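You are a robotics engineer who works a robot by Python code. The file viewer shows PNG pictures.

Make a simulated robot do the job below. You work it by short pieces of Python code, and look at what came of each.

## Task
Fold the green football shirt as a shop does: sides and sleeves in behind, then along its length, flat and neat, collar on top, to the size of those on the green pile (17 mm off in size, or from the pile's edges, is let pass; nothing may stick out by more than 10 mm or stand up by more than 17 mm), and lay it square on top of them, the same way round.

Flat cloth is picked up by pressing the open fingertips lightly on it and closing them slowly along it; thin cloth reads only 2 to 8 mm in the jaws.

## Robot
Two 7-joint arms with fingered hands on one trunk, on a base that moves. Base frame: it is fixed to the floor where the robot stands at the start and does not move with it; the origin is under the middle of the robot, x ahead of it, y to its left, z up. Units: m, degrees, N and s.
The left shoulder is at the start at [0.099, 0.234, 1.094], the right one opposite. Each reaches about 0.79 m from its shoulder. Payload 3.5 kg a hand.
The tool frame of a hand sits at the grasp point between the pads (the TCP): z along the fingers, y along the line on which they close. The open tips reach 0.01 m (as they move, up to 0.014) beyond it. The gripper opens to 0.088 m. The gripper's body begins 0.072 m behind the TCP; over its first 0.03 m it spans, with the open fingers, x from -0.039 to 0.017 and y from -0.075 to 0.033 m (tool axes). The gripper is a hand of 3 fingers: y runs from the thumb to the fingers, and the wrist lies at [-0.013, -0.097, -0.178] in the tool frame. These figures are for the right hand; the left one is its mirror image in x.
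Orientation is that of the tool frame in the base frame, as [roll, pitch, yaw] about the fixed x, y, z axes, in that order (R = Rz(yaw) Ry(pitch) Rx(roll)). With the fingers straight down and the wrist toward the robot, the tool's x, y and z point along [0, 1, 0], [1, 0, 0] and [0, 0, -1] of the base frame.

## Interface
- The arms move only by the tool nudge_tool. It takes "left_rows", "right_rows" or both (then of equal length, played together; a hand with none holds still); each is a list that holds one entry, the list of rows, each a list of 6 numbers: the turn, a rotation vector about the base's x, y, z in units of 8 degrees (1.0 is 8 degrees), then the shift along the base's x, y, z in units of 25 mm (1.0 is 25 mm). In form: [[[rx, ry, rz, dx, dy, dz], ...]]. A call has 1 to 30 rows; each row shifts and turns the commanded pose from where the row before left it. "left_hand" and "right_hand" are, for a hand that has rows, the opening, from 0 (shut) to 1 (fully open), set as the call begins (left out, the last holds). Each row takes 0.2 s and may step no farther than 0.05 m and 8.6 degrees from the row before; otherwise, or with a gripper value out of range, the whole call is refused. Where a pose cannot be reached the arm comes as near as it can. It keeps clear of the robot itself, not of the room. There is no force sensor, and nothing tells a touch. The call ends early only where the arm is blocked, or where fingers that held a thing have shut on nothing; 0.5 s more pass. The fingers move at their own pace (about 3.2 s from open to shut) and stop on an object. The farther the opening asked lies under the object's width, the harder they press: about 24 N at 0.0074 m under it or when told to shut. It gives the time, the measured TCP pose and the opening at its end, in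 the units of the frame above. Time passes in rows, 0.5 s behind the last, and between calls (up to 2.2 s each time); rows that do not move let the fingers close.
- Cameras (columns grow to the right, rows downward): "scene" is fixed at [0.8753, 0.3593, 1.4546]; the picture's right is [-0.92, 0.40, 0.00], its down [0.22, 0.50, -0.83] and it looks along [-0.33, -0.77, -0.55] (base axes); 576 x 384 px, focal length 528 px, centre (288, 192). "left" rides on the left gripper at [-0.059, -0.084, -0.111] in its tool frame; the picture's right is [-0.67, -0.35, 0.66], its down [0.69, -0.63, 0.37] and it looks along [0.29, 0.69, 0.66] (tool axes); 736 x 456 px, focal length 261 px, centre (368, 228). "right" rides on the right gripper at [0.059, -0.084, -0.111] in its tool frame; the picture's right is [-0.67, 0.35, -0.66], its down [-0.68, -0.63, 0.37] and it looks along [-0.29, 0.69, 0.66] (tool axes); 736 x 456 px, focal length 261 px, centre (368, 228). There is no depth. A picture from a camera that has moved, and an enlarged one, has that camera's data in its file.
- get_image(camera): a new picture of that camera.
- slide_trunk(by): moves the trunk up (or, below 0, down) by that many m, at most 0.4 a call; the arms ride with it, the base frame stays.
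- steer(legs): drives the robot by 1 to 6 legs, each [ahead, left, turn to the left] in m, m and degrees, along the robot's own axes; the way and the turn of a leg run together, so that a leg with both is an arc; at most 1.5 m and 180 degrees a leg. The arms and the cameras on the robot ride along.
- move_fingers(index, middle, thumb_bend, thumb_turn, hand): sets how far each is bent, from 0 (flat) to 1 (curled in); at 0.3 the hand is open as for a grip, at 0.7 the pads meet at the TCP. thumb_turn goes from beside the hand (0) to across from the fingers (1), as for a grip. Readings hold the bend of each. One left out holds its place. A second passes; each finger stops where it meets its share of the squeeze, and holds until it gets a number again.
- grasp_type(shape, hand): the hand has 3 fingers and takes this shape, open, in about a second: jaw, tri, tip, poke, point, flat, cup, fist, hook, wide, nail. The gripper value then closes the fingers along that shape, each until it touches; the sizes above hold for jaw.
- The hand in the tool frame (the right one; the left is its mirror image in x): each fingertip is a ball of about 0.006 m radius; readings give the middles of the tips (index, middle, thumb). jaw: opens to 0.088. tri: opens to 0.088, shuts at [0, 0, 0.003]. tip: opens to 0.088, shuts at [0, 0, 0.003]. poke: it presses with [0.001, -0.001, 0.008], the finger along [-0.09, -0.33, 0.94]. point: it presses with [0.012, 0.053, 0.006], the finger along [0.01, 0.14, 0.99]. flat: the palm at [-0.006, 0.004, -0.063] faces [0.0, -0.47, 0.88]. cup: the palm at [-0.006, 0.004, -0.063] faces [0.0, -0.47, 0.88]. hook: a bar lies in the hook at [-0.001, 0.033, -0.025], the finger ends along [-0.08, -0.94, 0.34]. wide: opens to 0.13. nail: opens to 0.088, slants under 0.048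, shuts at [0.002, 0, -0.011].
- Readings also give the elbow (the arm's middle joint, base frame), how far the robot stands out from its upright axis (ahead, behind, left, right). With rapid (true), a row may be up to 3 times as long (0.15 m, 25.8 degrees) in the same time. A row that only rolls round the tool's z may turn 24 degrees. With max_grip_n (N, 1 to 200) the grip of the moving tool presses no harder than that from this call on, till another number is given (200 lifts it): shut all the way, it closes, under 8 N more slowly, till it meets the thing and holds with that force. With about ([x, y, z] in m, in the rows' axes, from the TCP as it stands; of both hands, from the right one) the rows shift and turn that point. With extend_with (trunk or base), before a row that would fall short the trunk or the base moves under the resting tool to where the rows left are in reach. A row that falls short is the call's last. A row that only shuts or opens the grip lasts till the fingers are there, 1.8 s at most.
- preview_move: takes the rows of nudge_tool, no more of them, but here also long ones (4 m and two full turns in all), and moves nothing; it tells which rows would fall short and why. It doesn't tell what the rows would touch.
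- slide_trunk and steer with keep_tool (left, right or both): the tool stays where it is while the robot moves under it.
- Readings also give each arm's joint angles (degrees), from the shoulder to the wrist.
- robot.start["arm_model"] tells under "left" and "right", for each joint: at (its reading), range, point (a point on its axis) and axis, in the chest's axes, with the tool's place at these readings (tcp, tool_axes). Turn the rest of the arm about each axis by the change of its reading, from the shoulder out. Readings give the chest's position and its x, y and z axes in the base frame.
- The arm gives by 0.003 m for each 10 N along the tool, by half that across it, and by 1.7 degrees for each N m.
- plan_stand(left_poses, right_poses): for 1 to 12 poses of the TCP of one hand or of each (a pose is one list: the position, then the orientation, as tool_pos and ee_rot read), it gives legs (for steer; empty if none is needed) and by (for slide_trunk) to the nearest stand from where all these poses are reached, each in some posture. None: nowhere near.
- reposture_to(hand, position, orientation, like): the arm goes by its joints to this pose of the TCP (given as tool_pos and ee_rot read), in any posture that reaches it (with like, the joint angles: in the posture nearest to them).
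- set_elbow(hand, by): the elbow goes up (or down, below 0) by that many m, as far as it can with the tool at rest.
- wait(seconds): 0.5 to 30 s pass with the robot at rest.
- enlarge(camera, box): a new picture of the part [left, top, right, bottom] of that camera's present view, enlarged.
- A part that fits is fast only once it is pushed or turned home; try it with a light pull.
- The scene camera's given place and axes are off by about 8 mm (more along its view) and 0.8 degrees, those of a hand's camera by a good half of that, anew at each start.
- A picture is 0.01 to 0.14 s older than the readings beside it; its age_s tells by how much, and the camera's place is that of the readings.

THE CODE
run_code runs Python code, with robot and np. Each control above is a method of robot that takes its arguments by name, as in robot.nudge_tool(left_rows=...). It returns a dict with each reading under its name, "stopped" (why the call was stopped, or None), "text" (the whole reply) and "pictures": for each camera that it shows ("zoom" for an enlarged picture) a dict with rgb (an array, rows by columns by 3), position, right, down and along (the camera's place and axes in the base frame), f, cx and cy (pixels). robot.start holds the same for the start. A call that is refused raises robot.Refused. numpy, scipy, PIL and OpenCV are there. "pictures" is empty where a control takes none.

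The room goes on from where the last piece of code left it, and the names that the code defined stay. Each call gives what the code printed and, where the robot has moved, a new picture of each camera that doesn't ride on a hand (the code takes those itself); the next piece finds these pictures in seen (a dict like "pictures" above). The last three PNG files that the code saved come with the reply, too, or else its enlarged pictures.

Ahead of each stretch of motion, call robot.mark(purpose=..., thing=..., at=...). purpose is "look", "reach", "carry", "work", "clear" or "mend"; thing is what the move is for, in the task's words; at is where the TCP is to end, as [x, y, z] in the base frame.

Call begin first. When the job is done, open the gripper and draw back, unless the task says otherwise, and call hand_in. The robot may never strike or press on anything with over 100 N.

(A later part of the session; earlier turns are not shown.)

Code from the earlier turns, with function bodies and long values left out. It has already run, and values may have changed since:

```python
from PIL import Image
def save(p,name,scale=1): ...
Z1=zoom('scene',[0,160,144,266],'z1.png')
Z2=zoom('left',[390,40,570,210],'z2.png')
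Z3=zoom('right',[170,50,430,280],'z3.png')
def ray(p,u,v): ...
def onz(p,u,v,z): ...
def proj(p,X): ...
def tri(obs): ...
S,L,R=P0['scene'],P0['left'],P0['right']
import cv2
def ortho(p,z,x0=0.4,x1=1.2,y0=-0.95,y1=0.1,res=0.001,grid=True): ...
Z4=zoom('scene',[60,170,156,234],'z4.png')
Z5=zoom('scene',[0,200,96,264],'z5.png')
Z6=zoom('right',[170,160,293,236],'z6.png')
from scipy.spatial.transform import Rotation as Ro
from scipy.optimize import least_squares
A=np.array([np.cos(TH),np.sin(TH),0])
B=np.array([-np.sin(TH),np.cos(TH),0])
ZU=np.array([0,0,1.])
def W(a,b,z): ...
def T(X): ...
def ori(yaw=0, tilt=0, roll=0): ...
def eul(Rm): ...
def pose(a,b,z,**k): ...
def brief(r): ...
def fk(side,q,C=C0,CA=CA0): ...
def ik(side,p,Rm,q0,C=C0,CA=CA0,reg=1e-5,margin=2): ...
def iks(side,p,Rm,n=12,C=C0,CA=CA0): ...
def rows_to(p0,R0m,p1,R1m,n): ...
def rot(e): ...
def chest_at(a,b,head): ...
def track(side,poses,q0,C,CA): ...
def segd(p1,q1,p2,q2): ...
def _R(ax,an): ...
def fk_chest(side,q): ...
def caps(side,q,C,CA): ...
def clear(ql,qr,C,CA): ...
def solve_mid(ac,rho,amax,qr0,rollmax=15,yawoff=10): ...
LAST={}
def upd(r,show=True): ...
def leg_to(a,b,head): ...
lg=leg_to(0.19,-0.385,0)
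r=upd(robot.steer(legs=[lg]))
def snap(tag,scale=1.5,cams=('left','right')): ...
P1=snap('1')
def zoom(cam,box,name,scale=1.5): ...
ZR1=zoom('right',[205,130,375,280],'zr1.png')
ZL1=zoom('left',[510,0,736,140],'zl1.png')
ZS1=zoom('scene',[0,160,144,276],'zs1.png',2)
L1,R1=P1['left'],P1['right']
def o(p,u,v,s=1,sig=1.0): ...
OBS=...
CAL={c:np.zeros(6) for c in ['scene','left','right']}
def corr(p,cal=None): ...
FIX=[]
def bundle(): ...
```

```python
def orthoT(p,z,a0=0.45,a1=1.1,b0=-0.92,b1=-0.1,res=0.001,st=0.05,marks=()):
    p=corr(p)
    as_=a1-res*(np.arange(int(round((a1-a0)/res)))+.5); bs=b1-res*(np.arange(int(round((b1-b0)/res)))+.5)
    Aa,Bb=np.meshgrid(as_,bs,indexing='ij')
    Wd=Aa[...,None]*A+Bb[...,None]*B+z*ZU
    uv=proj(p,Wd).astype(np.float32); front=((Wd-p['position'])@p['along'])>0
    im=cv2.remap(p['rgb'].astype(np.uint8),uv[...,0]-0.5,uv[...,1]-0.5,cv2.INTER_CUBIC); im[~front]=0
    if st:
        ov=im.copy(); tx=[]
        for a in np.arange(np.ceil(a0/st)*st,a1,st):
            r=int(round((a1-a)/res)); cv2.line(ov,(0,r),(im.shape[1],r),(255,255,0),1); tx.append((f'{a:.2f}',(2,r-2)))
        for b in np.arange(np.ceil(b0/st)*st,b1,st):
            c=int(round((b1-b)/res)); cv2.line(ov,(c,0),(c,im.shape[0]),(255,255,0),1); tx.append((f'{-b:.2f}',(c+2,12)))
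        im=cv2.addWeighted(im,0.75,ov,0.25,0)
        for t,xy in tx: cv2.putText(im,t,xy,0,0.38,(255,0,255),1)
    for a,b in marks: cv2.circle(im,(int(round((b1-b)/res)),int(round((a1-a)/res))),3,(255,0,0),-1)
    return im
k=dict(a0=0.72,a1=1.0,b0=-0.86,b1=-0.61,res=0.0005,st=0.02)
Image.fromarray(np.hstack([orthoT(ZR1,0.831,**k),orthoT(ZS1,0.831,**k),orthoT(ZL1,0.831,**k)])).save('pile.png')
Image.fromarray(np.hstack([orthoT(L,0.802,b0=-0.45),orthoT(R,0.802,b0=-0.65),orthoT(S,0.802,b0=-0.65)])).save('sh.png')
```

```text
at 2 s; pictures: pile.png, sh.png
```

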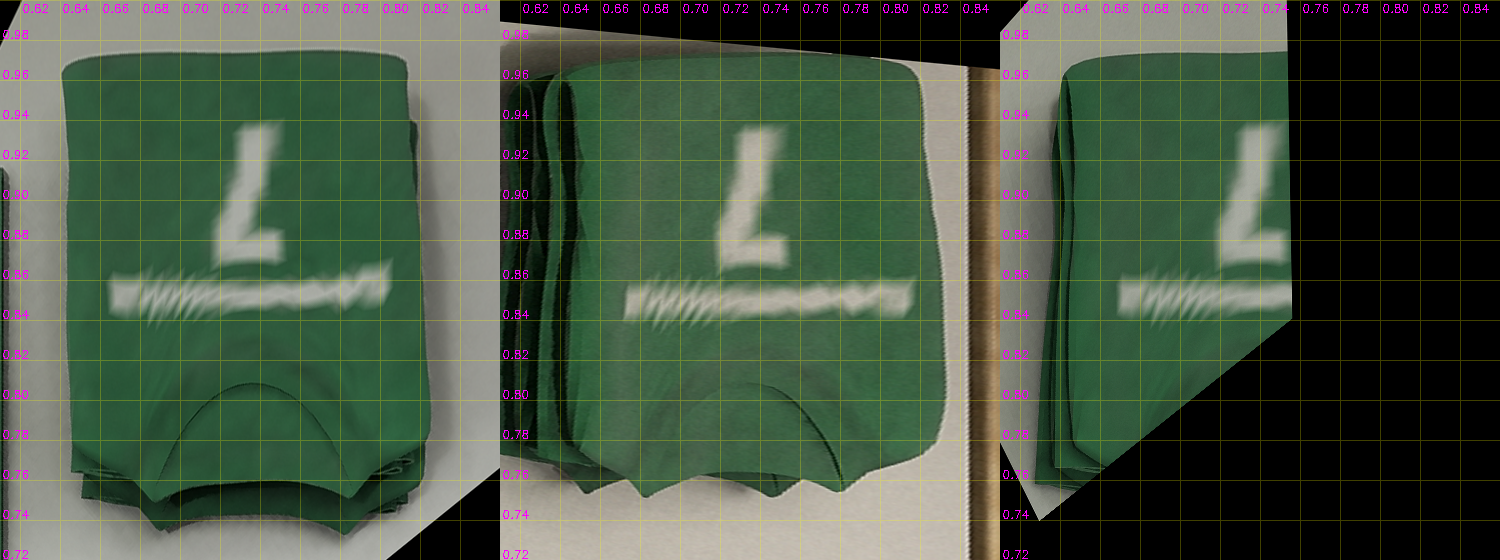

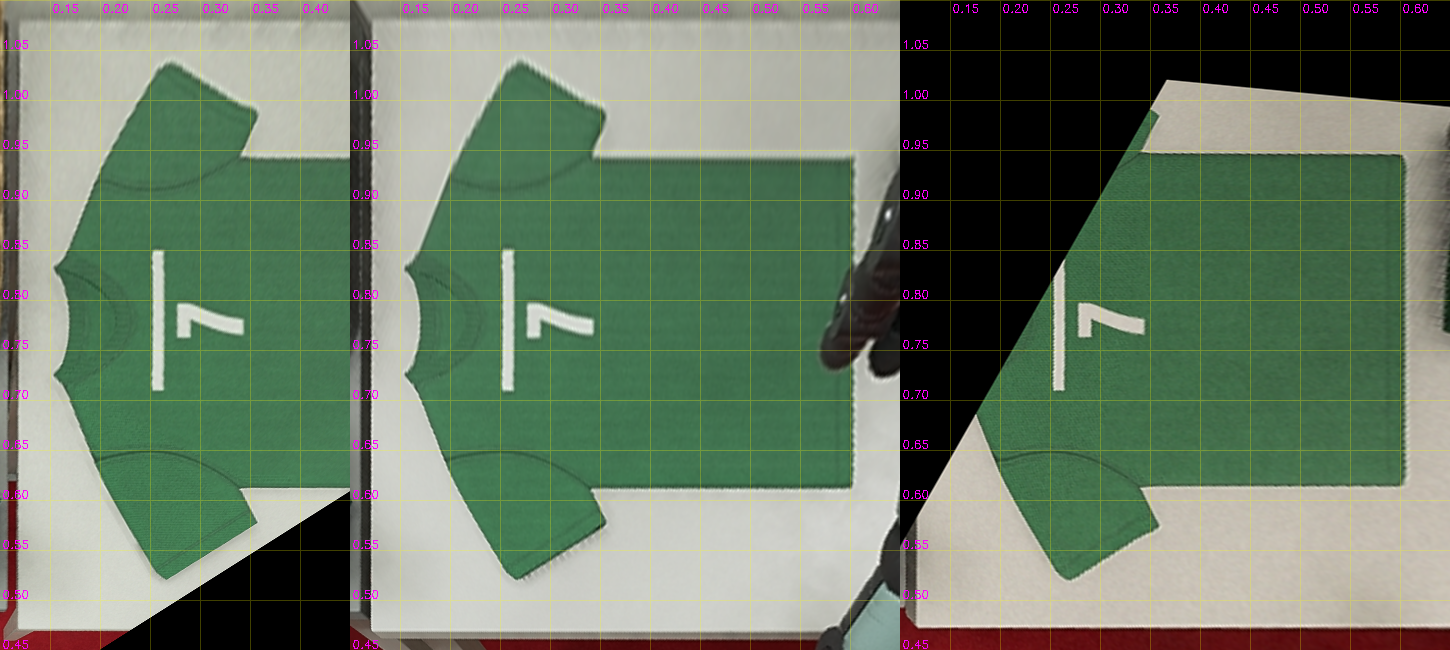

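```python
def chest_now(): return np.array(LAST['chest position']),np.array(LAST['chest axes']).T
C,CA=chest_now()
q1,e=ik('right',W(0.686,-0.586,0.93),ori(),[68,70,-55,130,80,-98,105],C,CA); print(np.round(q1),e)
q0=np.array(LAST['right_joint angles'])
for s in np.linspace(0,1,11):
    p,Rm,pts=fk('right',q0+(q1-q0)*s,C,CA); print(round(s,1),T(p),np.round(Rm[:,2],2),np.round(T(pts[5]),2))
CMD={s:[np.array(LAST[s+'_tool_pos']),rot(LAST[s+'_ee_rot'])] for s in ['left','right']}
def mkrows(side,wps):
    p,Rm=CMD[side]; rows=[]
    for p1,R1m in wps:
        rv=Ro.from_matrix(R1m@Rm.T).as_rotvec(degrees=True)/8; d=(p1-p)/0.025
        rows.append([float(v) for v in list(rv)+list(d)]); p,Rm=p1,R1m
    return rows,[p,Rm]
def ease(n): 
    s=np.linspace(0,1,n+1)[1:]; return 0.5*s+0.5*(0.5-0.5*np.cos(np.pi*s))
def line(p0,R0m,p1,R1m,n,ez=True):
    rv=Ro.from_matrix(R1m@R0m.T).as_rotvec()
    return [(p0+(p1-p0)*s,Ro.from_rotvec(rv*s).as_matrix()@R0m) for s in (ease(n) if ez else np.linspace(0,1,n+1)[1:])]
def to(side,p1,R1m,n,ez=True): return line(*CMD[side],np.array(p1),R1m,n,ez)
def go(left=None,right=None,lh=None,rh=None,prev=False,show=True,**kw):
    args=dict(kw); ends={}
    for s,w,h in [('left',left,lh),('right',right,rh)]:
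        if w is not None:
            args[s+'_rows'],ends[s]=mkrows(s,w); args[s+'_rows']=[args[s+'_rows']]
            if h is not None and not prev: args[s+'_hand']=float(h)
    if prev:
        r=robot.preview_move(**args); print(r['text']); return r
    r=upd(robot.nudge_tool(**args),show)
    for s in ends:
        CMD[s]=ends[s]
        if show: print('  ',s,'measured - commanded (mm)',np.round(T(np.array(r[s+'_tool_pos'])-ends[s][0])*1000,1),'deg',np.round(Ro.from_matrix(rot(r[s+'_ee_rot'])@ends[s][1].T).as_rotvec(degrees=True),1))
    if r['stopped']: print(r['text'])
    return r
wl=to('left',W(0.686,-0.198,0.88),ori(),8)
go(left=wl,prev=True);
```

```text
[  75.   72.  -52.  130.   88. -101.  105.] 6.299627191407337e-07
0.0 [ 0.6049 -0.7686  1.12  ] [-0.  0. -1.] [ 0.51 -0.78  1.3 ]
0.1 [ 0.6311 -0.6816  1.1304] [-0.02  0.56 -0.83] [ 0.53 -0.78  1.28]
0.2 [ 0.6507 -0.6177  1.1707] [-0.03  0.93 -0.36] [ 0.54 -0.77  1.25]
0.3 [ 0.6753 -0.5913  1.219 ] [0.09 0.97 0.22] [ 0.56 -0.76  1.23]
0.4 [ 0.7101 -0.5984  1.2475] [0.38 0.69 0.62] [ 0.57 -0.74  1.21]
0.5 [ 0.7494 -0.6208  1.2379] [0.73 0.28 0.62] [ 0.58 -0.72  1.19]
0.6 [ 0.7798 -0.6382  1.1898] [ 0.96 -0.06  0.26] [ 0.59 -0.7   1.17]
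0.7 [ 0.7888 -0.6395  1.1179] [ 0.94 -0.2  -0.26] [ 0.59 -0.68  1.15]
0.8 [ 0.7721 -0.6257  1.0421] [ 0.69 -0.18 -0.7 ] [ 0.59 -0.65  1.14]
0.9 [ 0.7345 -0.6049  0.9772] [ 0.33 -0.09 -0.94] [ 0.59 -0.63  1.12]
1.0 [ 0.686 -0.586  0.93 ] [ 0.  0. -1.] [ 0.59 -0.6   1.11]
every row is in reach
left fingertips at the last pose, as now bent (base frame): [[0.751, -0.117, 0.878], [0.751, -0.103, 0.877], [0.652, -0.123, 0.879]]
at 2 s; pictures: scene
```

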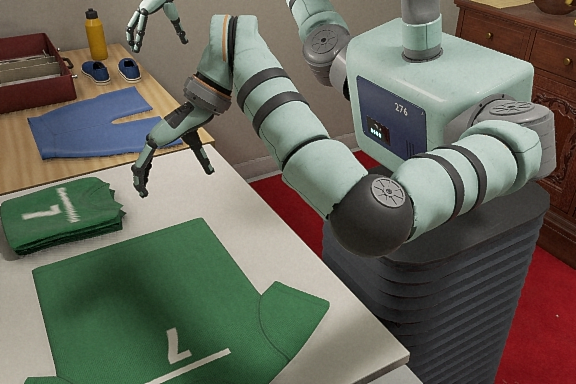

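```python
def mark(purpose,X,thing='green football shirt'): robot.mark(purpose=purpose,thing=thing,at=[float(v) for v in X])
mark('reach',W(0.686,-0.198,0.808))
go(left=wl,lh=0.75)
TIPS=[(robot.start['left_gripper_width'],robot.start['left_fingertips']),(LAST['left_gripper_width'],LAST['left_fingertips'])]
mark('reach',W(0.686,-0.586,0.808))
q1,e=ik('right',W(0.686,-0.586,0.88),ori(),[68,70,-55,130,80,-98,105],C,CA)
r=upd(robot.reposture_to(hand='right',position=[float(v) for v in W(0.686,-0.586,0.88)],orientation=[float(v) for v in eul(ori())],like=[float(v) for v in q1]))
CMD['right']=[W(0.686,-0.586,0.88),ori()]
P2=snap('2')
```

```text
t 4.5 stopped None base [0.236, -0.3633, 6.0]
  left tcp(abz) [ 0.6848 -0.1955  0.88  ] [-179.9, 0.0, 96.3] w 0.0659 q [48.3, 54.4, -28.4, 129.0, 80.1, -119.1, 99.2]
     tips [[-0.0055, 0.0384, 0.0028], [0.0086, 0.0391, 0.0032], [0.0007, -0.0388, 0.0028]] bend [0.4, 0.4, 0.4, 0.99]
  right tcp(abz) [ 0.6062 -0.767   1.1219] [-179.8, -0.2, 96.2] w 0.0877 q [66.5, 126.6, -29.8, 120.2, -90.3, 78.0, -172.3]
     tips [[0.0049, 0.0492, 0.0014], [-0.0092, 0.0495, 0.0029], [-0.0001, -0.0506, 0.001]] bend [0.3, 0.3, 0.3, 0.97]
   left measured - commanded (mm) [-1.2  2.5  0. ] deg [-0.   0.1 -0.2]
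t 9.2 stopped None base [0.236, -0.3633, 6.0]
  left tcp(abz) [ 0.685  -0.1959  0.8803] [-179.9, -0.1, 96.4] w 0.0659 q [48.4, 54.3, -28.4, 129.1, 80.3, -119.4, 99.5]
     tips [[-0.0055, 0.0384, 0.0028], [0.0086, 0.0391, 0.0032], [0.0007, -0.0388, 0.0028]] bend [0.4, 0.4, 0.4, 0.99]
  right tcp(abz) [ 0.686  -0.5858  0.8803] [180.0, -0.2, 96.5] w 0.0877 q [67.7, 70.4, -54.5, 129.5, 77.4, -96.7, 104.5]
     tips [[0.0049, 0.0492, 0.0014], [-0.0092, 0.0495, 0.0029], [-0.0001, -0.0506, 0.001]] bend [0.3, 0.3, 0.3, 0.97]
at 9 s; pictures: scene, left_2.png, right_2.png
```

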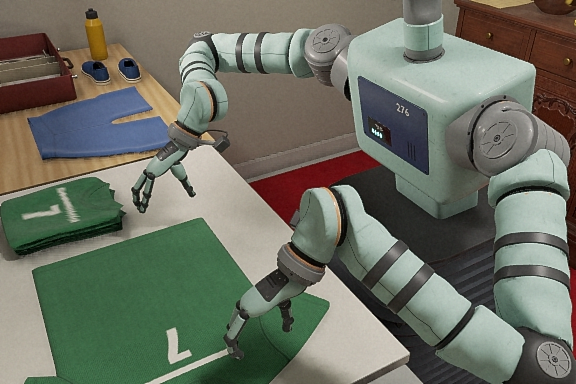

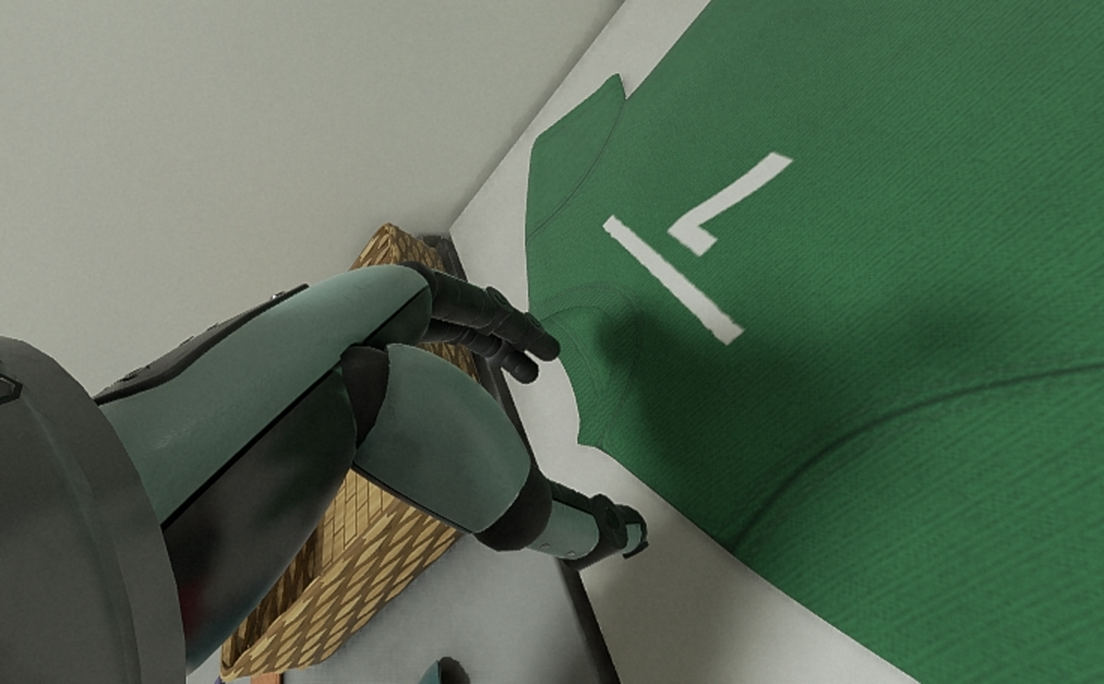

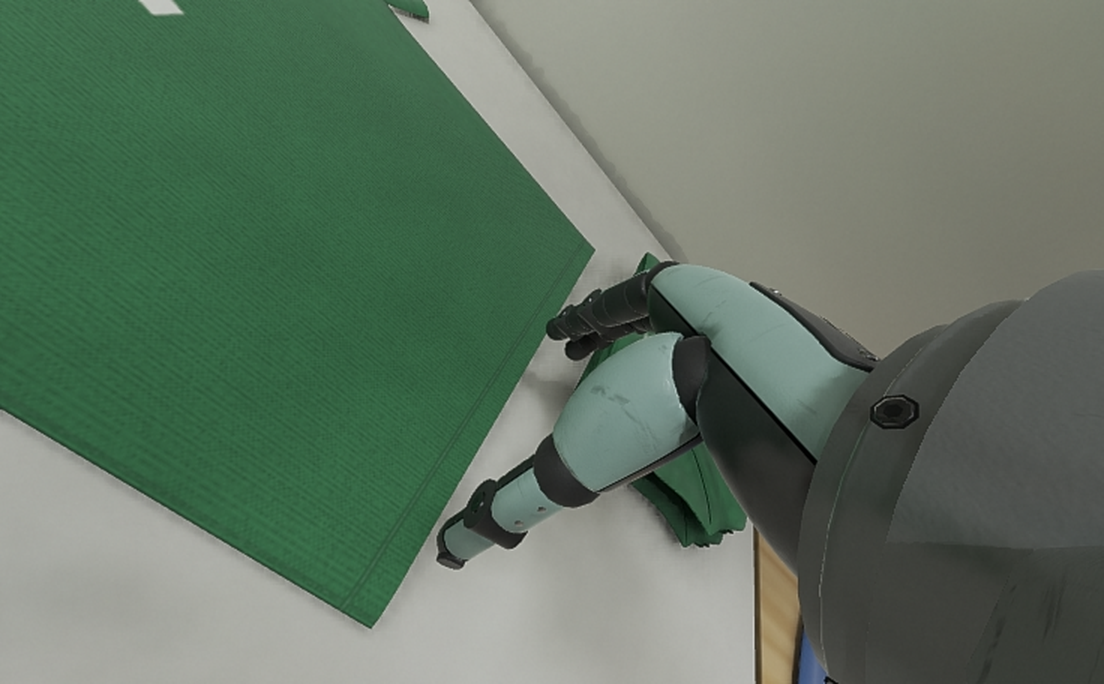

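```python
CMD['left'][0]=np.array(LAST['left_tool_pos'])
L2,R2=P2['left'],P2['right']
OBS['hem_far'].append(o(R2,595,250,1.5,.7)); OBS['hem_near'].append(o(R2,372,629,1.5,.7))
OBS['7foot_far']+= [o(R2,184,14,1.5,.7),o(L2,774,152,1.5,.7)]; OBS['7foot_near']+=[o(R2,156,15,1.5,.7),o(L2,794,160,1.5,.7)]
OBS['collar_n'].append(o(L2,579,443,1.5,.7)); OBS['tab_FL'].append(o(L2,449,232,1.5,1)); OBS['fsl_low'].append(o(L2,619,73,1.5,1)); OBS['f_armpit'].append(o(L2,626,99,1.5,1))
OBS['bar_nl']=[o(L2,745,331,1.5,.7),o(Z2,474,261),o(Z3,272,168),o(S,453,697,2,.7)][:1]+[o(Z2,488,244),o(Z3,272,168),o(S,453,697,2,.7)]
OBS['bar_nu']=[o(L2,730,345,1.5,.7),o(Z2,474,261),o(Z3,263,160),o(S,461,708,2,.7)]
OBS['7top_n']=[o(L2,701,255,1.5,.7),o(Z2,431,202),o(Z3,311,155),o(S,383,709,2,.7),o(L1,656,519,1.5,.7)]
PT=bundle()
ZL2=zoom('left',[330,180,480,400],'zl2.png',1.5)
ZR2=zoom('right',[270,190,420,390],'zr2.png',1.5)
def tips(side): return np.array(LAST[side+'_tool_pos'])+np.array(LAST[side+'_fingertips'])@rot(LAST[side+'_ee_rot']).T
def draw(p,pts,name,scale=1.5,rad=0.006):
    q=corr(p); im=cv2.resize(p['rgb'].astype(np.uint8),None,fx=scale,fy=scale,interpolation=cv2.INTER_CUBIC)
    for X in pts:
        uv=proj(q,X)*scale; r=rad*q['f']/((X-q['position'])@q['along'])*scale
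        cv2.circle(im,tuple(int(round(v)) for v in uv),max(2,int(r)),(255,0,0),1)
    Image.fromarray(im).save(name)
draw(ZL2,tips('left'),'zl2.png'); draw(ZR2,tips('right'),'zr2.png')
ZS2=zoom('scene',[110,150,320,370],'zs2.png'); draw(ZS2,np.vstack([tips('left'),tips('right')]),'zs2.png',2)
```

```text
scene [ 2.75  3.91  7.28  0.28  0.09 -0.31]
left [-0.87  0.07  8.87  0.3  -0.13  0.1 ]
right [ 3.15  0.55 -4.29 -0.04  0.28 -0.05]
rms 0.41384511065838786
hem_far        [ 0.9452 -0.6056  0.799 ] [[0.5, 0.7], [0.1, 0.2], [0.2, -0.2], [0.3, -0.6], [-0.5, -0.2]]
hem_near       [ 0.6127 -0.604   0.8017] [[0.8, 0.0], [0.2, 0.2], [-0.6, 0.6], [1.1, -1.4]]
p_collarL      [ 0.7499 -0.688   0.8286] [[0.9, -0.4], [0.3, 0.1]]
p_collarR      [ 0.7525 -0.786   0.8286] [[1.4, -0.6], [0.4, 0.2]]
p_lowcollarL   [ 0.7465 -0.6895  0.8075] [[-0.0, 0.0], [-0.0, -0.0]]
p_lowcollarR   [ 0.7446 -0.7874  0.8069] [[-0.0, 0.0], [-0.0, -0.0]]
p_hemL         [ 0.7693 -0.6448  0.821 ] [[0.0, 0.8], [-0.4, 0.6], [-0.1, -0.5]]
p_lowhemL      [ 0.7679 -0.6468  0.8004] [[0.3, -0.1], [0.1, 0.6], [-0.1, -0.1]]
p_shoulderL    [ 0.7763 -0.6474  0.8333] [[-2.4, 0.8], [0.0, -0.2], [-2.0, -0.5]]
p_farL         [ 0.9616 -0.6432  0.8313] [[-0.1, 1.7], [-1.0, -1.8], [-0.1, 1.3]]
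p_farR         [ 0.9654 -0.8136  0.8325] [[-0.3, 0.1], [-0.4, -0.4]]
p_shoulderR    [ 0.7775 -0.8236  0.8355] [[-1.8, 0.7], [-4.4, -2.3]]
p_barLf        [ 0.8574 -0.6668  0.8368] [[2.9, -0.7], [-0.0, 0.5], [1.2, 0.2]]
p_barLn        [ 0.8399 -0.6663  0.8355] [[1.2, -0.4], [0.0, 0.2], [0.6, 0.2]]
p_barRn        [ 0.8423 -0.8016  0.8386] [[-1.8, 0.7], [-1.1, -0.7]]
p_7foot        [ 0.9349 -0.7309  0.8308] [[-1.3, 1.4], [-1.3, -1.9], [0.8, 0.8]]
7foot_far      [ 0.78   -0.3446  0.8017] [[-0.3, 0.0], [0.2, 0.0], [-0.0, -0.6], [0.8, -0.5], [0.3, 1.0], [0.2, 0.1], [0.1, -0.4]]
7foot_near     [ 0.7657 -0.3441  0.8016] [[0.5, -0.1], [0.5, 0.0], [0.1, 0.3], [-0.1, 0.4], [-1.0, -0.2], [-1.5, -0.2], [-0.2, 0.0]]
tab_NL         [ 0.4716 -0.1201  0.7989] [[-0.2, -0.1], [0.2, -0.2], [-0.3, -0.3]]
tab_NR         [ 0.4697 -0.907   0.7992] [[-0.7, -0.2], [-1.0, 0.4]]
tab_FL         [ 1.08   -0.1236  0.7991] [[0.3, 0.6], [-0.2, -0.3], [0.1, -0.8]]
nsl_low        [ 0.5754 -0.3571  0.8043] [[-1.0, 0.4], [0.6, -0.2], [-1.9, -1.7]]
nsl_tip        [ 0.5197 -0.2679  0.8004] [[-0.4, -1.1], [-0.4, 0.6], [-0.3, 1.0]]
n_armpit       [ 0.611  -0.3418  0.8009] [[0.3, 0.2], [0.1, 0.1], [1.1, -0.4]]
collar_n       [ 0.7255 -0.1551  0.8005] [[0.2, 0.1], [0.3, -0.3], [0.3, -0.3], [-0.1, 0.6]]
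collar_f       [ 0.8319 -0.1554  0.8014] [[-0.1, -0.1], [-0.1, 0.0]]
fsl_low        [ 0.9818 -0.3589  0.8028] [[-0.9, -0.5], [0.5, 0.1], [-0.2, 0.1], [0.2, 0.1], [0.1, 0.2]]
f_armpit       [ 0.9473 -0.3425  0.8   ] [[-0.1, 0.4], [-0.4, -0.2], [-0.2, -0.3], [0.6, -1.1], [0.2, -0.1]]
bar_nl         [ 0.7103 -0.2647  0.8012] [[0.3, -1.0], [-0.9, 0.7], [0.9, 0.2], [0.7, 0.1]]
bar_nu         [ 0.7099 -0.2539  0.8005] [[-0.7, 0.6], [-0.3, 0.5], [0.3, 1.0], [-0.1, -0.3]]
7top_n         [ 0.7623 -0.2793  0.8021] [[0.5, 0.2], [0.4, -1.9], [0.3, 0.3], [0.2, 0.5], [-1.4, 0.0]]
at 9 s; pictures: zl2.png, zr2.png, zs2.png
```

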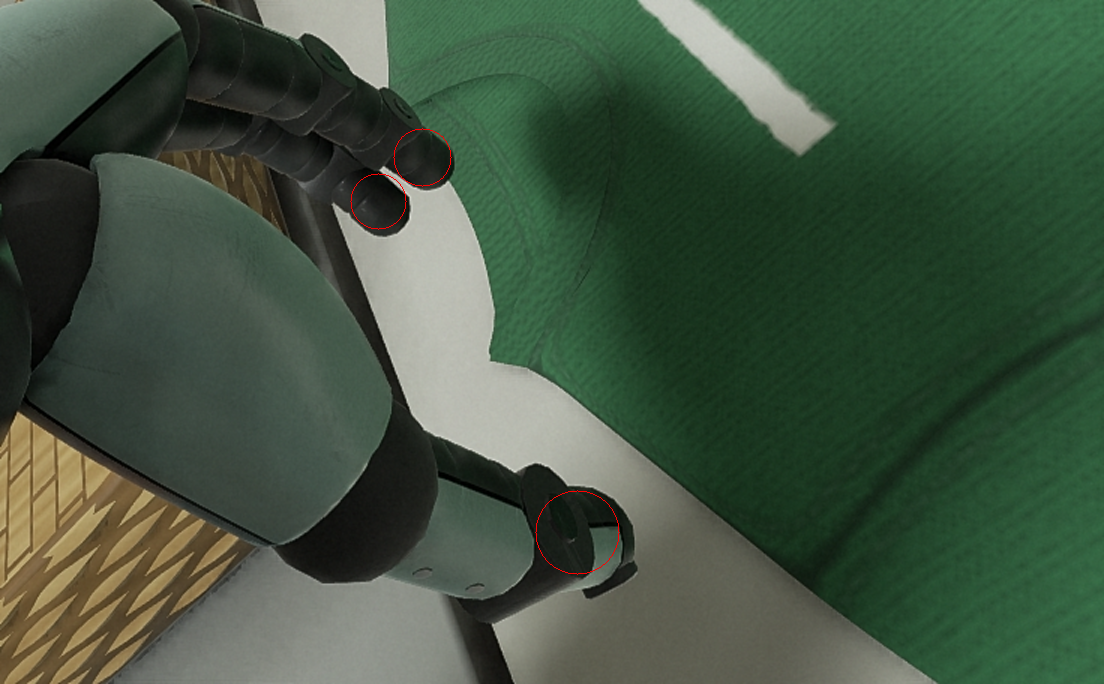

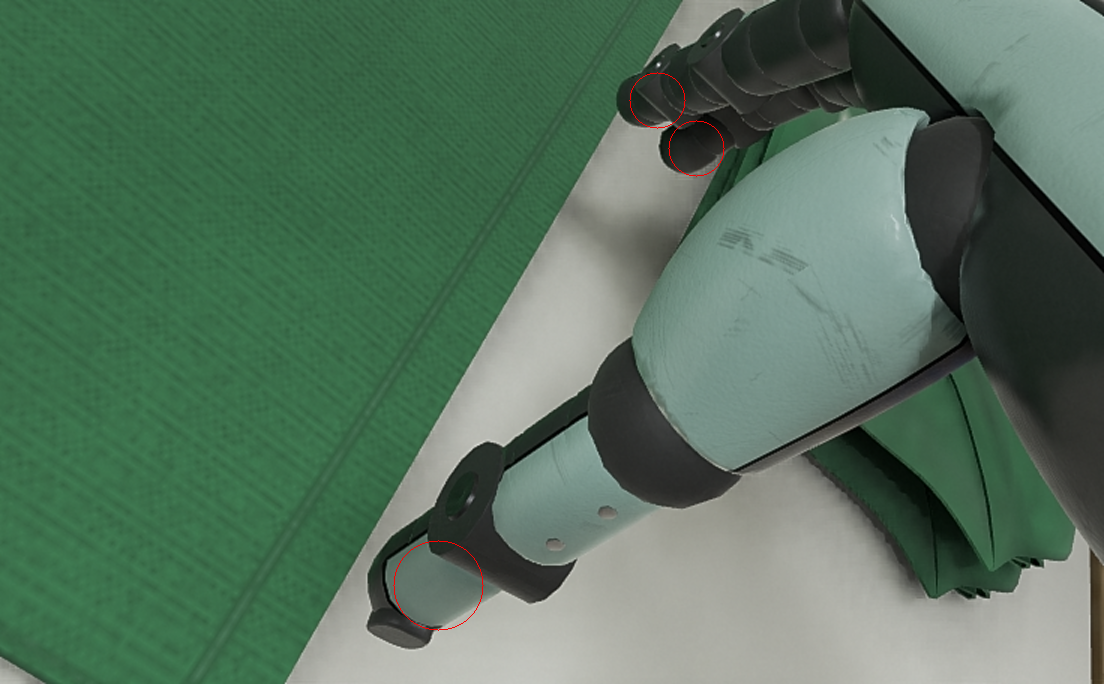

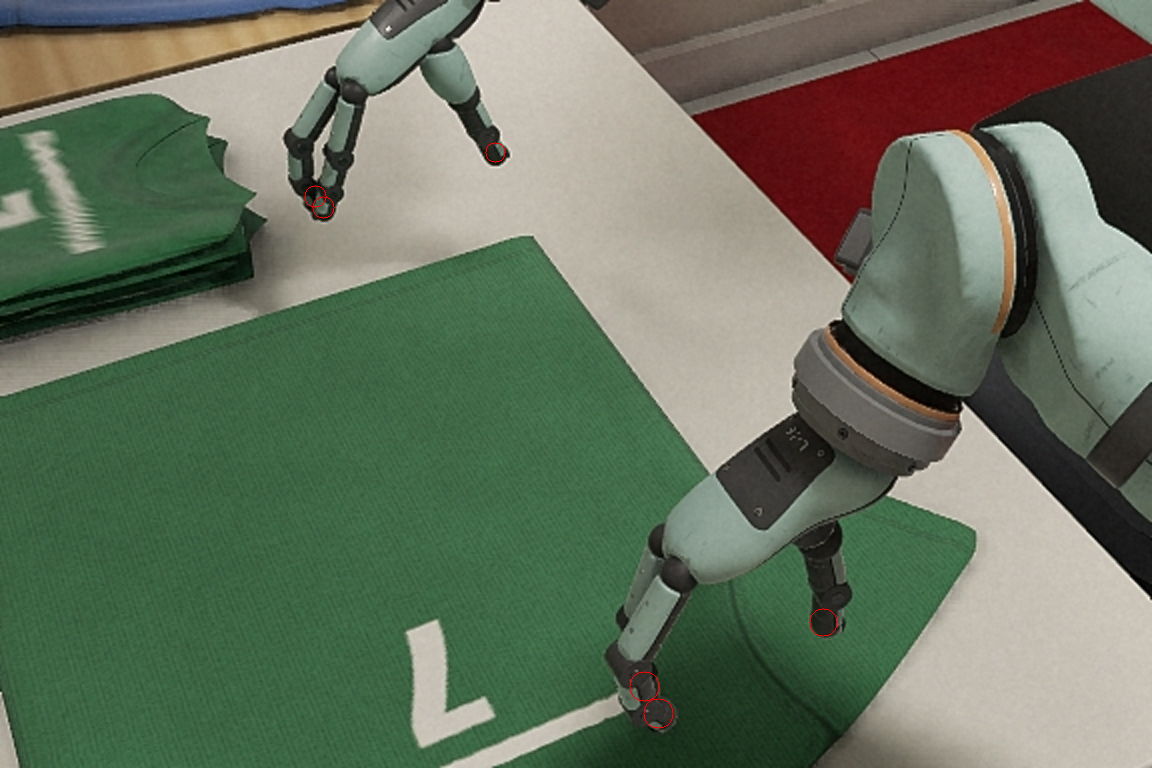

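```python
AC=0.779; HW=0.093
g1l=W(AC-HW,-0.199,0.8105); g1r=W(AC-HW,-0.587,0.8105)
mark('reach',g1r)
go(left=to('left',g1l,ori(),9),right=to('right',g1r,ori(),9),lh=0.57,rh=0.57)
print([T(t) for t in tips('left')],[T(t) for t in tips('right')])
ZL3=zoom('left',[330,200,520,380],'zl3.png',1.5)
ZR3=zoom('right',[216,200,406,380],'zr3.png',1.5)
```

```text
t 11.5 stopped None base [0.236, -0.3632, 6.0]
  left tcp(abz) [ 0.6863 -0.1992  0.8115] [-180.0, -0.1, 96.4] w 0.0496 q [40.4, 50.1, -32.3, 125.3, 63.6, -108.4, 91.8]
     tips [[-0.0055, 0.0313, 0.0037], [0.0089, 0.0303, 0.003], [-0.0001, -0.0306, 0.0031]] bend [0.47, 0.48, 0.47, 1.0]
  right tcp(abz) [ 0.6856 -0.5869  0.8113] [179.9, -0.2, 96.5] w 0.0506 q [59.0, 66.2, -57.8, 126.1, 63.1, -90.6, 102.8]
     tips [[0.0042, 0.0311, 0.0038], [-0.0086, 0.0307, 0.0029], [0.0002, -0.0315, 0.0032]] bend [0.47, 0.47, 0.47, 1.0]
   left measured - commanded (mm) [ 0.3 -0.2  1. ] deg [ 0.1  0.  -0.1]
   right measured - commanded (mm) [-0.4  0.1  0.8] deg [ 0.2 -0.1 -0. ]
[array([ 0.7176, -0.2047,  0.8078]), array([ 0.7166, -0.1903,  0.8085]), array([ 0.6557, -0.1992,  0.8084])] [array([ 0.7167, -0.5827,  0.8076]), array([ 0.7163, -0.5955,  0.8084]), array([ 0.6541, -0.5867,  0.808 ])]
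at 12 s; pictures: scene, zl3.png, zr3.png
```

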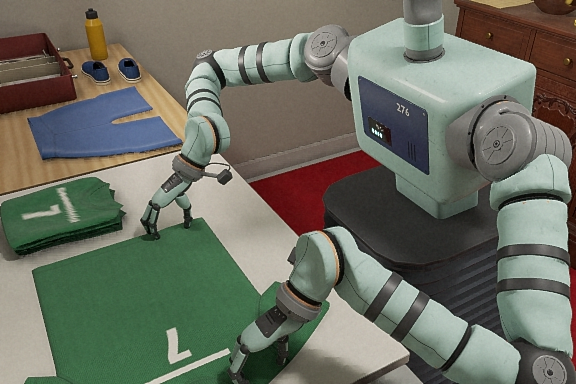

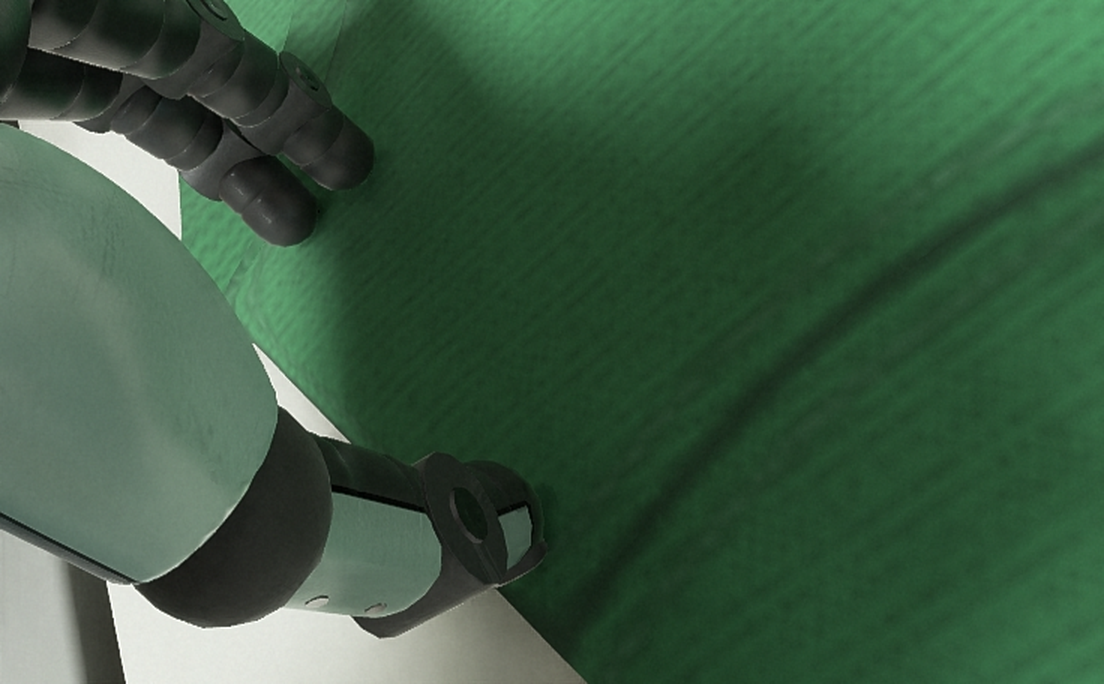

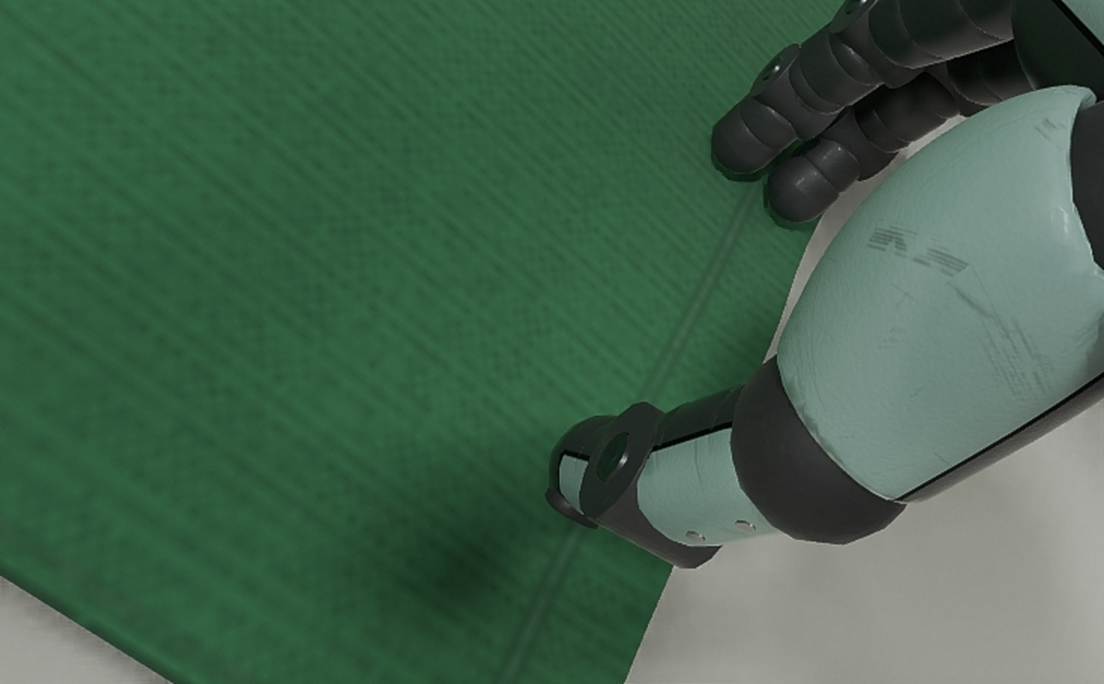

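```python
go(left=to('left',CMD['left'][0]-0.0025*ZU,ori(),2),right=to('right',CMD['right'][0]-0.0025*ZU,ori(),2))
print([T(t) for t in tips('left')],[T(t) for t in tips('right')])
ZL3=zoom('left',[330,200,520,380],'zl3.png',1.5)
ZR3=zoom('right',[216,200,406,380],'zr3.png',1.5)
```

```text
t 12.4 stopped None base [0.236, -0.3633, 6.0]
  left tcp(abz) [ 0.6859 -0.1988  0.8109] [179.8, -0.1, 96.3] w 0.0499 q [40.1, 50.2, -32.3, 125.3, 63.1, -107.9, 91.4]
     tips [[-0.0055, 0.0313, 0.0037], [0.0089, 0.0303, 0.003], [-0.0001, -0.0306, 0.0031]] bend [0.47, 0.47, 0.47, 1.0]
  right tcp(abz) [ 0.6861 -0.5868  0.8107] [179.9, -0.2, 96.5] w 0.0499 q [59.0, 66.0, -57.9, 125.8, 62.9, -90.5, 102.6]
     tips [[0.006, 0.0303, 0.0022], [-0.0086, 0.0307, 0.0029], [-0.0001, -0.0316, 0.0033]] bend [0.48, 0.48, 0.47, 1.0]
   left measured - commanded (mm) [-0.1  0.2  2.9] deg [ 0.1 -0.2 -0.2]
   right measured - commanded (mm) [0.1 0.2 2.7] deg [ 0.2 -0.1 -0. ]
[array([ 0.7172, -0.2044,  0.8073]), array([ 0.7162, -0.19  ,  0.808 ]), array([ 0.6553, -0.1988,  0.8077])] [array([ 0.7164, -0.5808,  0.8086]), array([ 0.7168, -0.5954,  0.8078]), array([ 0.6545, -0.5869,  0.8073])]
at 12 s; pictures: scene, zl3.png, zr3.png
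```

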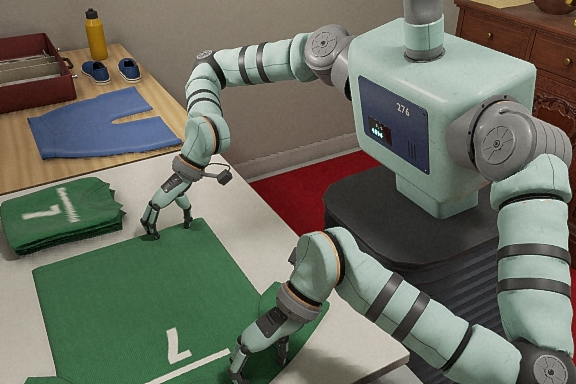

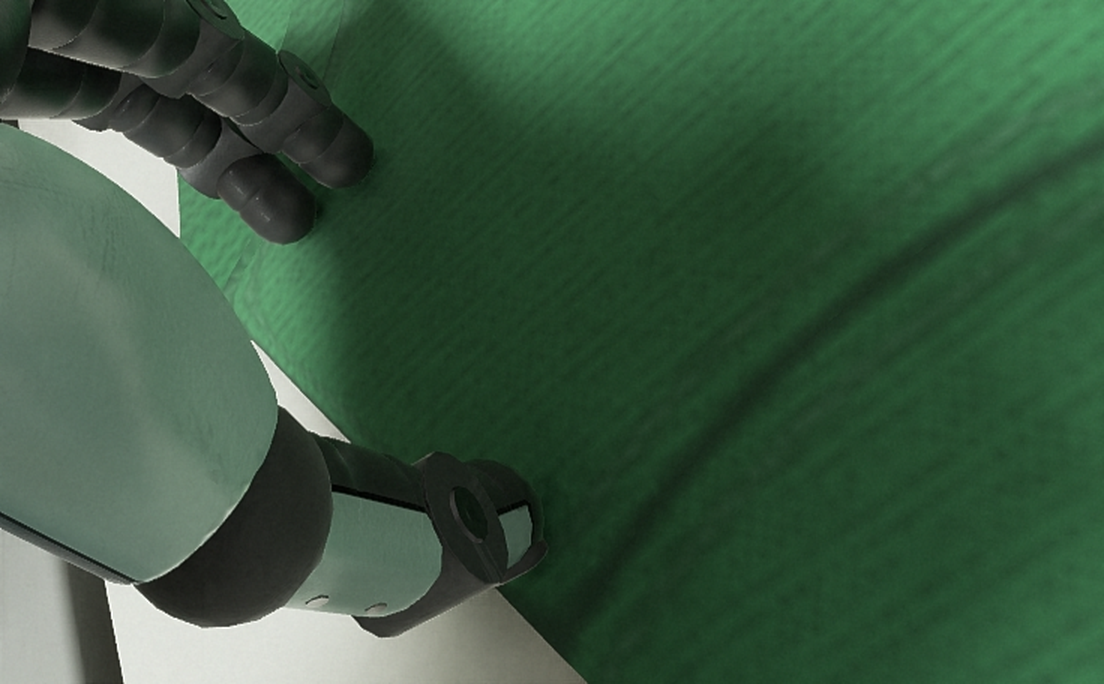

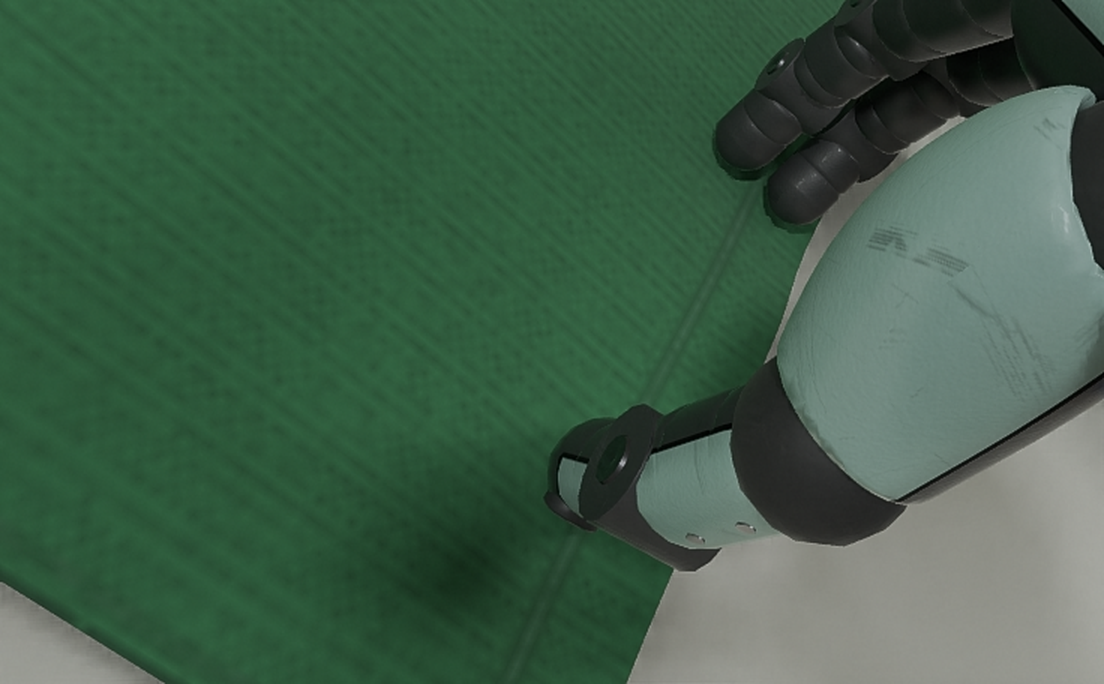

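```python
def hold(side,n,dz=0): 
    p,Rm=CMD[side]; return [(p+dz*ZU,Rm)]*n
mark('work',CMD['right'][0])
go(left=hold('left',10,0.001),right=hold('right',10,0.001),lh=0,rh=0)
ZL3=zoom('left',[330,200,520,380],'zl3.png',1.5)
ZR3=zoom('right',[216,200,406,380],'zr3.png',1.5)
ZS3=zoom('scene',[120,190,240,270],'zs3.png',2)
```

```text
t 14.9 stopped None base [0.2361, -0.3633, 6.0]
  left tcp(abz) [ 0.6864 -0.199   0.8121] [-180.0, -0.1, 96.4] w 0.0 q [40.4, 50.2, -32.3, 125.3, 63.6, -108.4, 91.7]
     tips [[-0.0058, 0.0048, 0.0035], [0.0103, 0.0033, 0.0039], [-0.0004, -0.0116, 0.0039]] bend [0.68, 0.7, 0.7, 1.0]
  right tcp(abz) [ 0.6857 -0.5871  0.8116] [180.0, -0.2, 96.5] w 0.0 q [59.1, 66.2, -57.8, 126.0, 63.2, -90.6, 102.7]
     tips [[0.0044, 0.0031, 0.004], [-0.0085, 0.0019, 0.0041], [0.001, -0.0134, 0.0035]] bend [0.7, 0.71, 0.67, 1.0]
   left measured - commanded (mm) [0.4 0.  3.1] deg [ 0.1  0.  -0.1]
   right measured - commanded (mm) [-0.3 -0.1  2.6] deg [ 0.2  0.  -0. ]
at 15 s; pictures: scene, zl3.png, zr3.png, zs3.png
```

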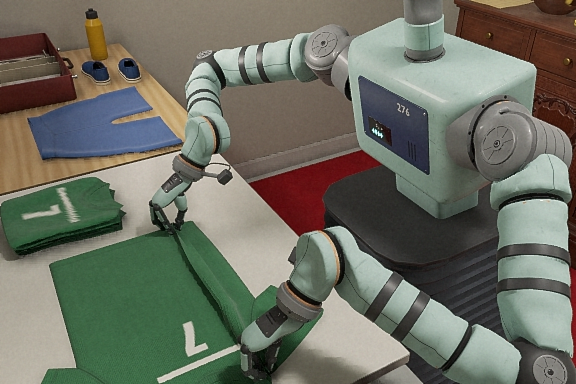

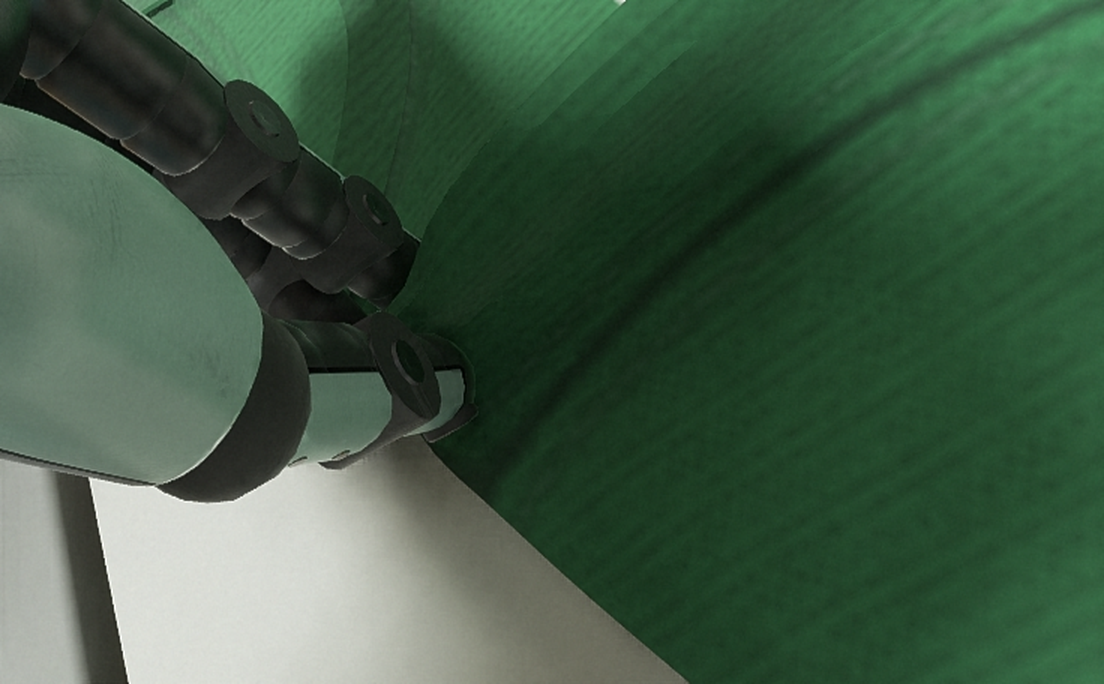

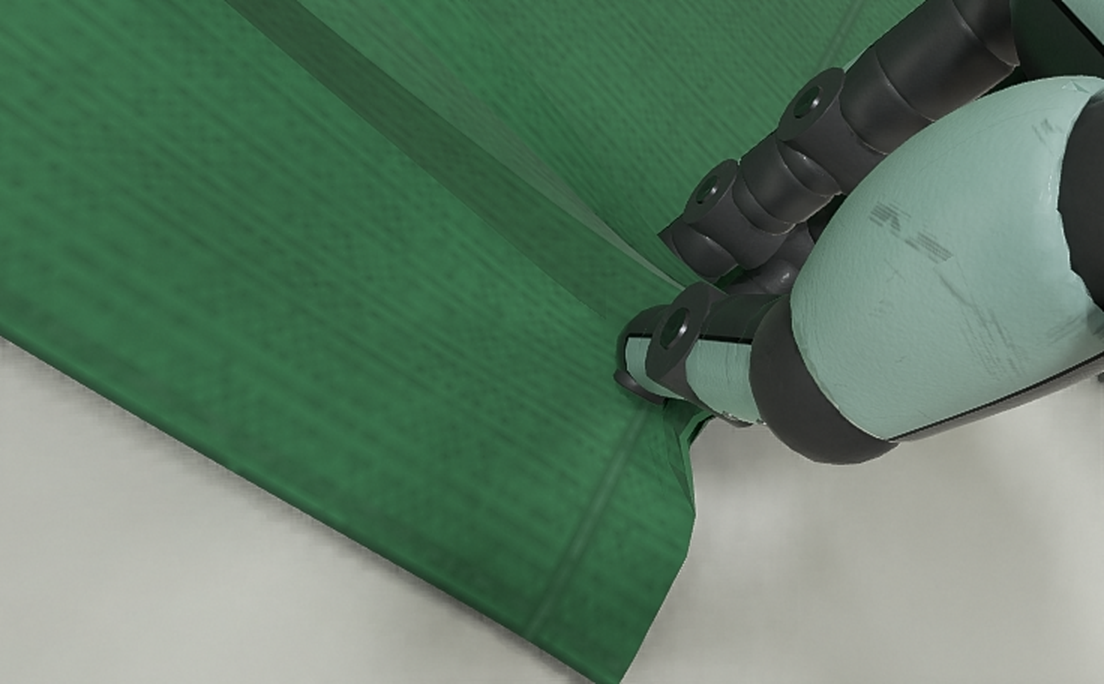

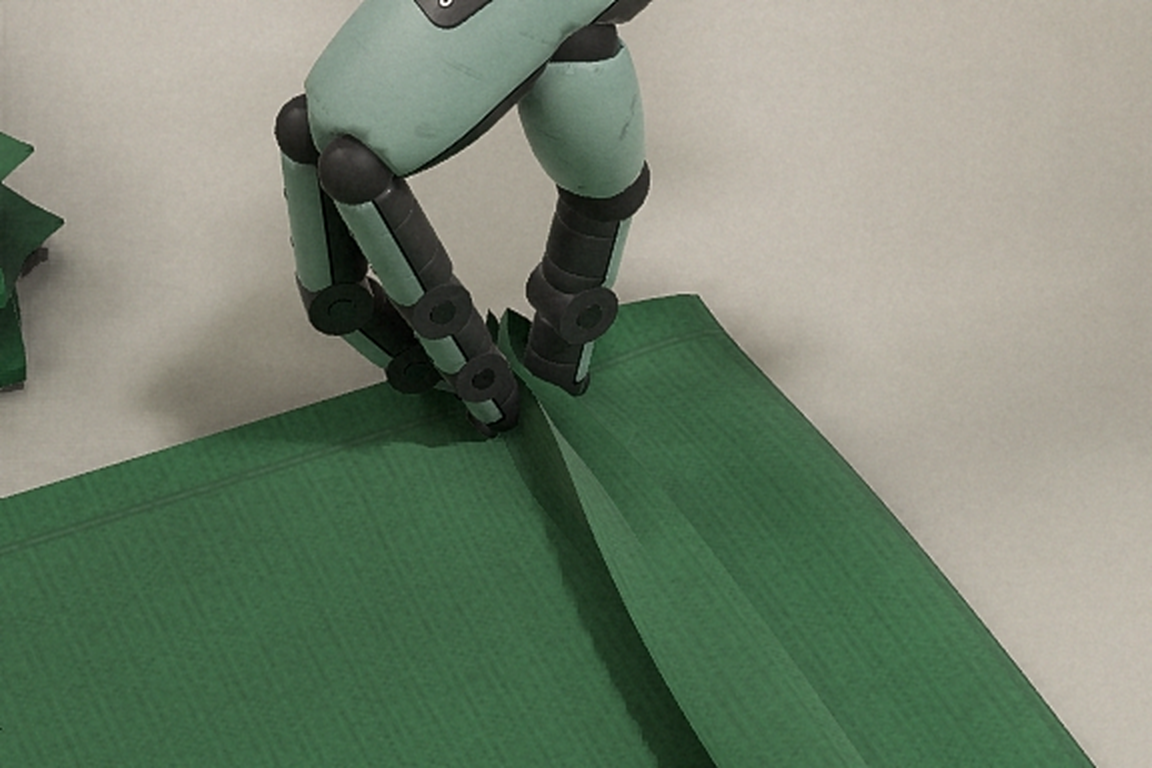

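```python
def path(side,pts,n,ez=True):
    # smooth path through (a,b,z,tilt,yaw,roll) points, starting at the commanded pose
    from scipy.interpolate import PchipInterpolator
    p,Rm=CMD[side]; cur=list(T(p))+list(ANG[side]); Pn=np.array([cur]+[list(x)+[0]*(6-len(x)) for x in pts],float)
    return Pn
ANG={'left':[0,0,0],'right':[0,0,0]}
from scipy.interpolate import PchipInterpolator
def both(lp,rp,n,ez=True,prev=False,**kw):
    Ps={s:path(s,p,n) for s,p in [('left',lp),('right',rp)] if p is not None}
    d=np.max([np.linalg.norm(np.diff(P[:,:3],axis=0),axis=1)+0.0015*np.linalg.norm(np.diff(P[:,3:],axis=0),axis=1) for P in Ps.values()],axis=0)+1e-6
    t=np.concatenate([[0],np.cumsum(d)]); t/=t[-1]; s_=ease(n) if ez else np.linspace(0,1,n+1)[1:]
    w={}
    for s,P in Ps.items():
        Q=PchipInterpolator(t,P)(s_); w[s]=[(W(*q[:3]),ori(tilt=q[3],yaw=q[4],roll=q[5])) for q in Q]
    r=go(left=w.get('left'),right=w.get('right'),prev=prev,**kw)
    if not prev:
        for s,P in Ps.items(): ANG[s]=list(P[-1,3:])
    return r
bl,br=-0.198,-0.588
mark('work',W(0.79,br,0.975))
both([(0.69,bl,0.83),(0.705,bl,0.872)],[(0.69,br,0.83),(0.705,br,0.872)],8)
P4=snap('4')
ZS3=zoom('scene',[0,150,351,384],'zs3.png',2)
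```

```text
t 18.1 stopped None base [0.236, -0.3633, 6.0]
  left tcp(abz) [ 0.7039 -0.1982  0.8711] [-179.9, -0.1, 96.4] w 0.0 q [49.1, 52.4, -29.4, 124.7, 76.7, -116.2, 95.6]
     tips [[-0.0064, 0.0021, 0.004], [0.0096, 0.0035, 0.0048], [-0.0005, -0.0102, 0.0045]] bend [0.7, 0.7, 0.7, 1.0]
  right tcp(abz) [ 0.705  -0.5878  0.8726] [180.0, -0.2, 96.5] w 0.0 q [66.9, 68.5, -54.2, 125.1, 75.6, -94.5, 100.8]
     tips [[0.0046, 0.0021, 0.0025], [-0.011, 0.0017, 0.0029], [0.0004, -0.012, 0.0027]] bend [0.71, 0.71, 0.66, 1.0]
   left measured - commanded (mm) [-1.1 -0.2 -0.9] deg [ 0.1  0.1 -0.1]
   right measured - commanded (mm) [-0.   0.2  0.6] deg [ 0.2  0.  -0. ]
at 18 s; pictures: scene, left_4.png, right_4.png, zs3.png
```

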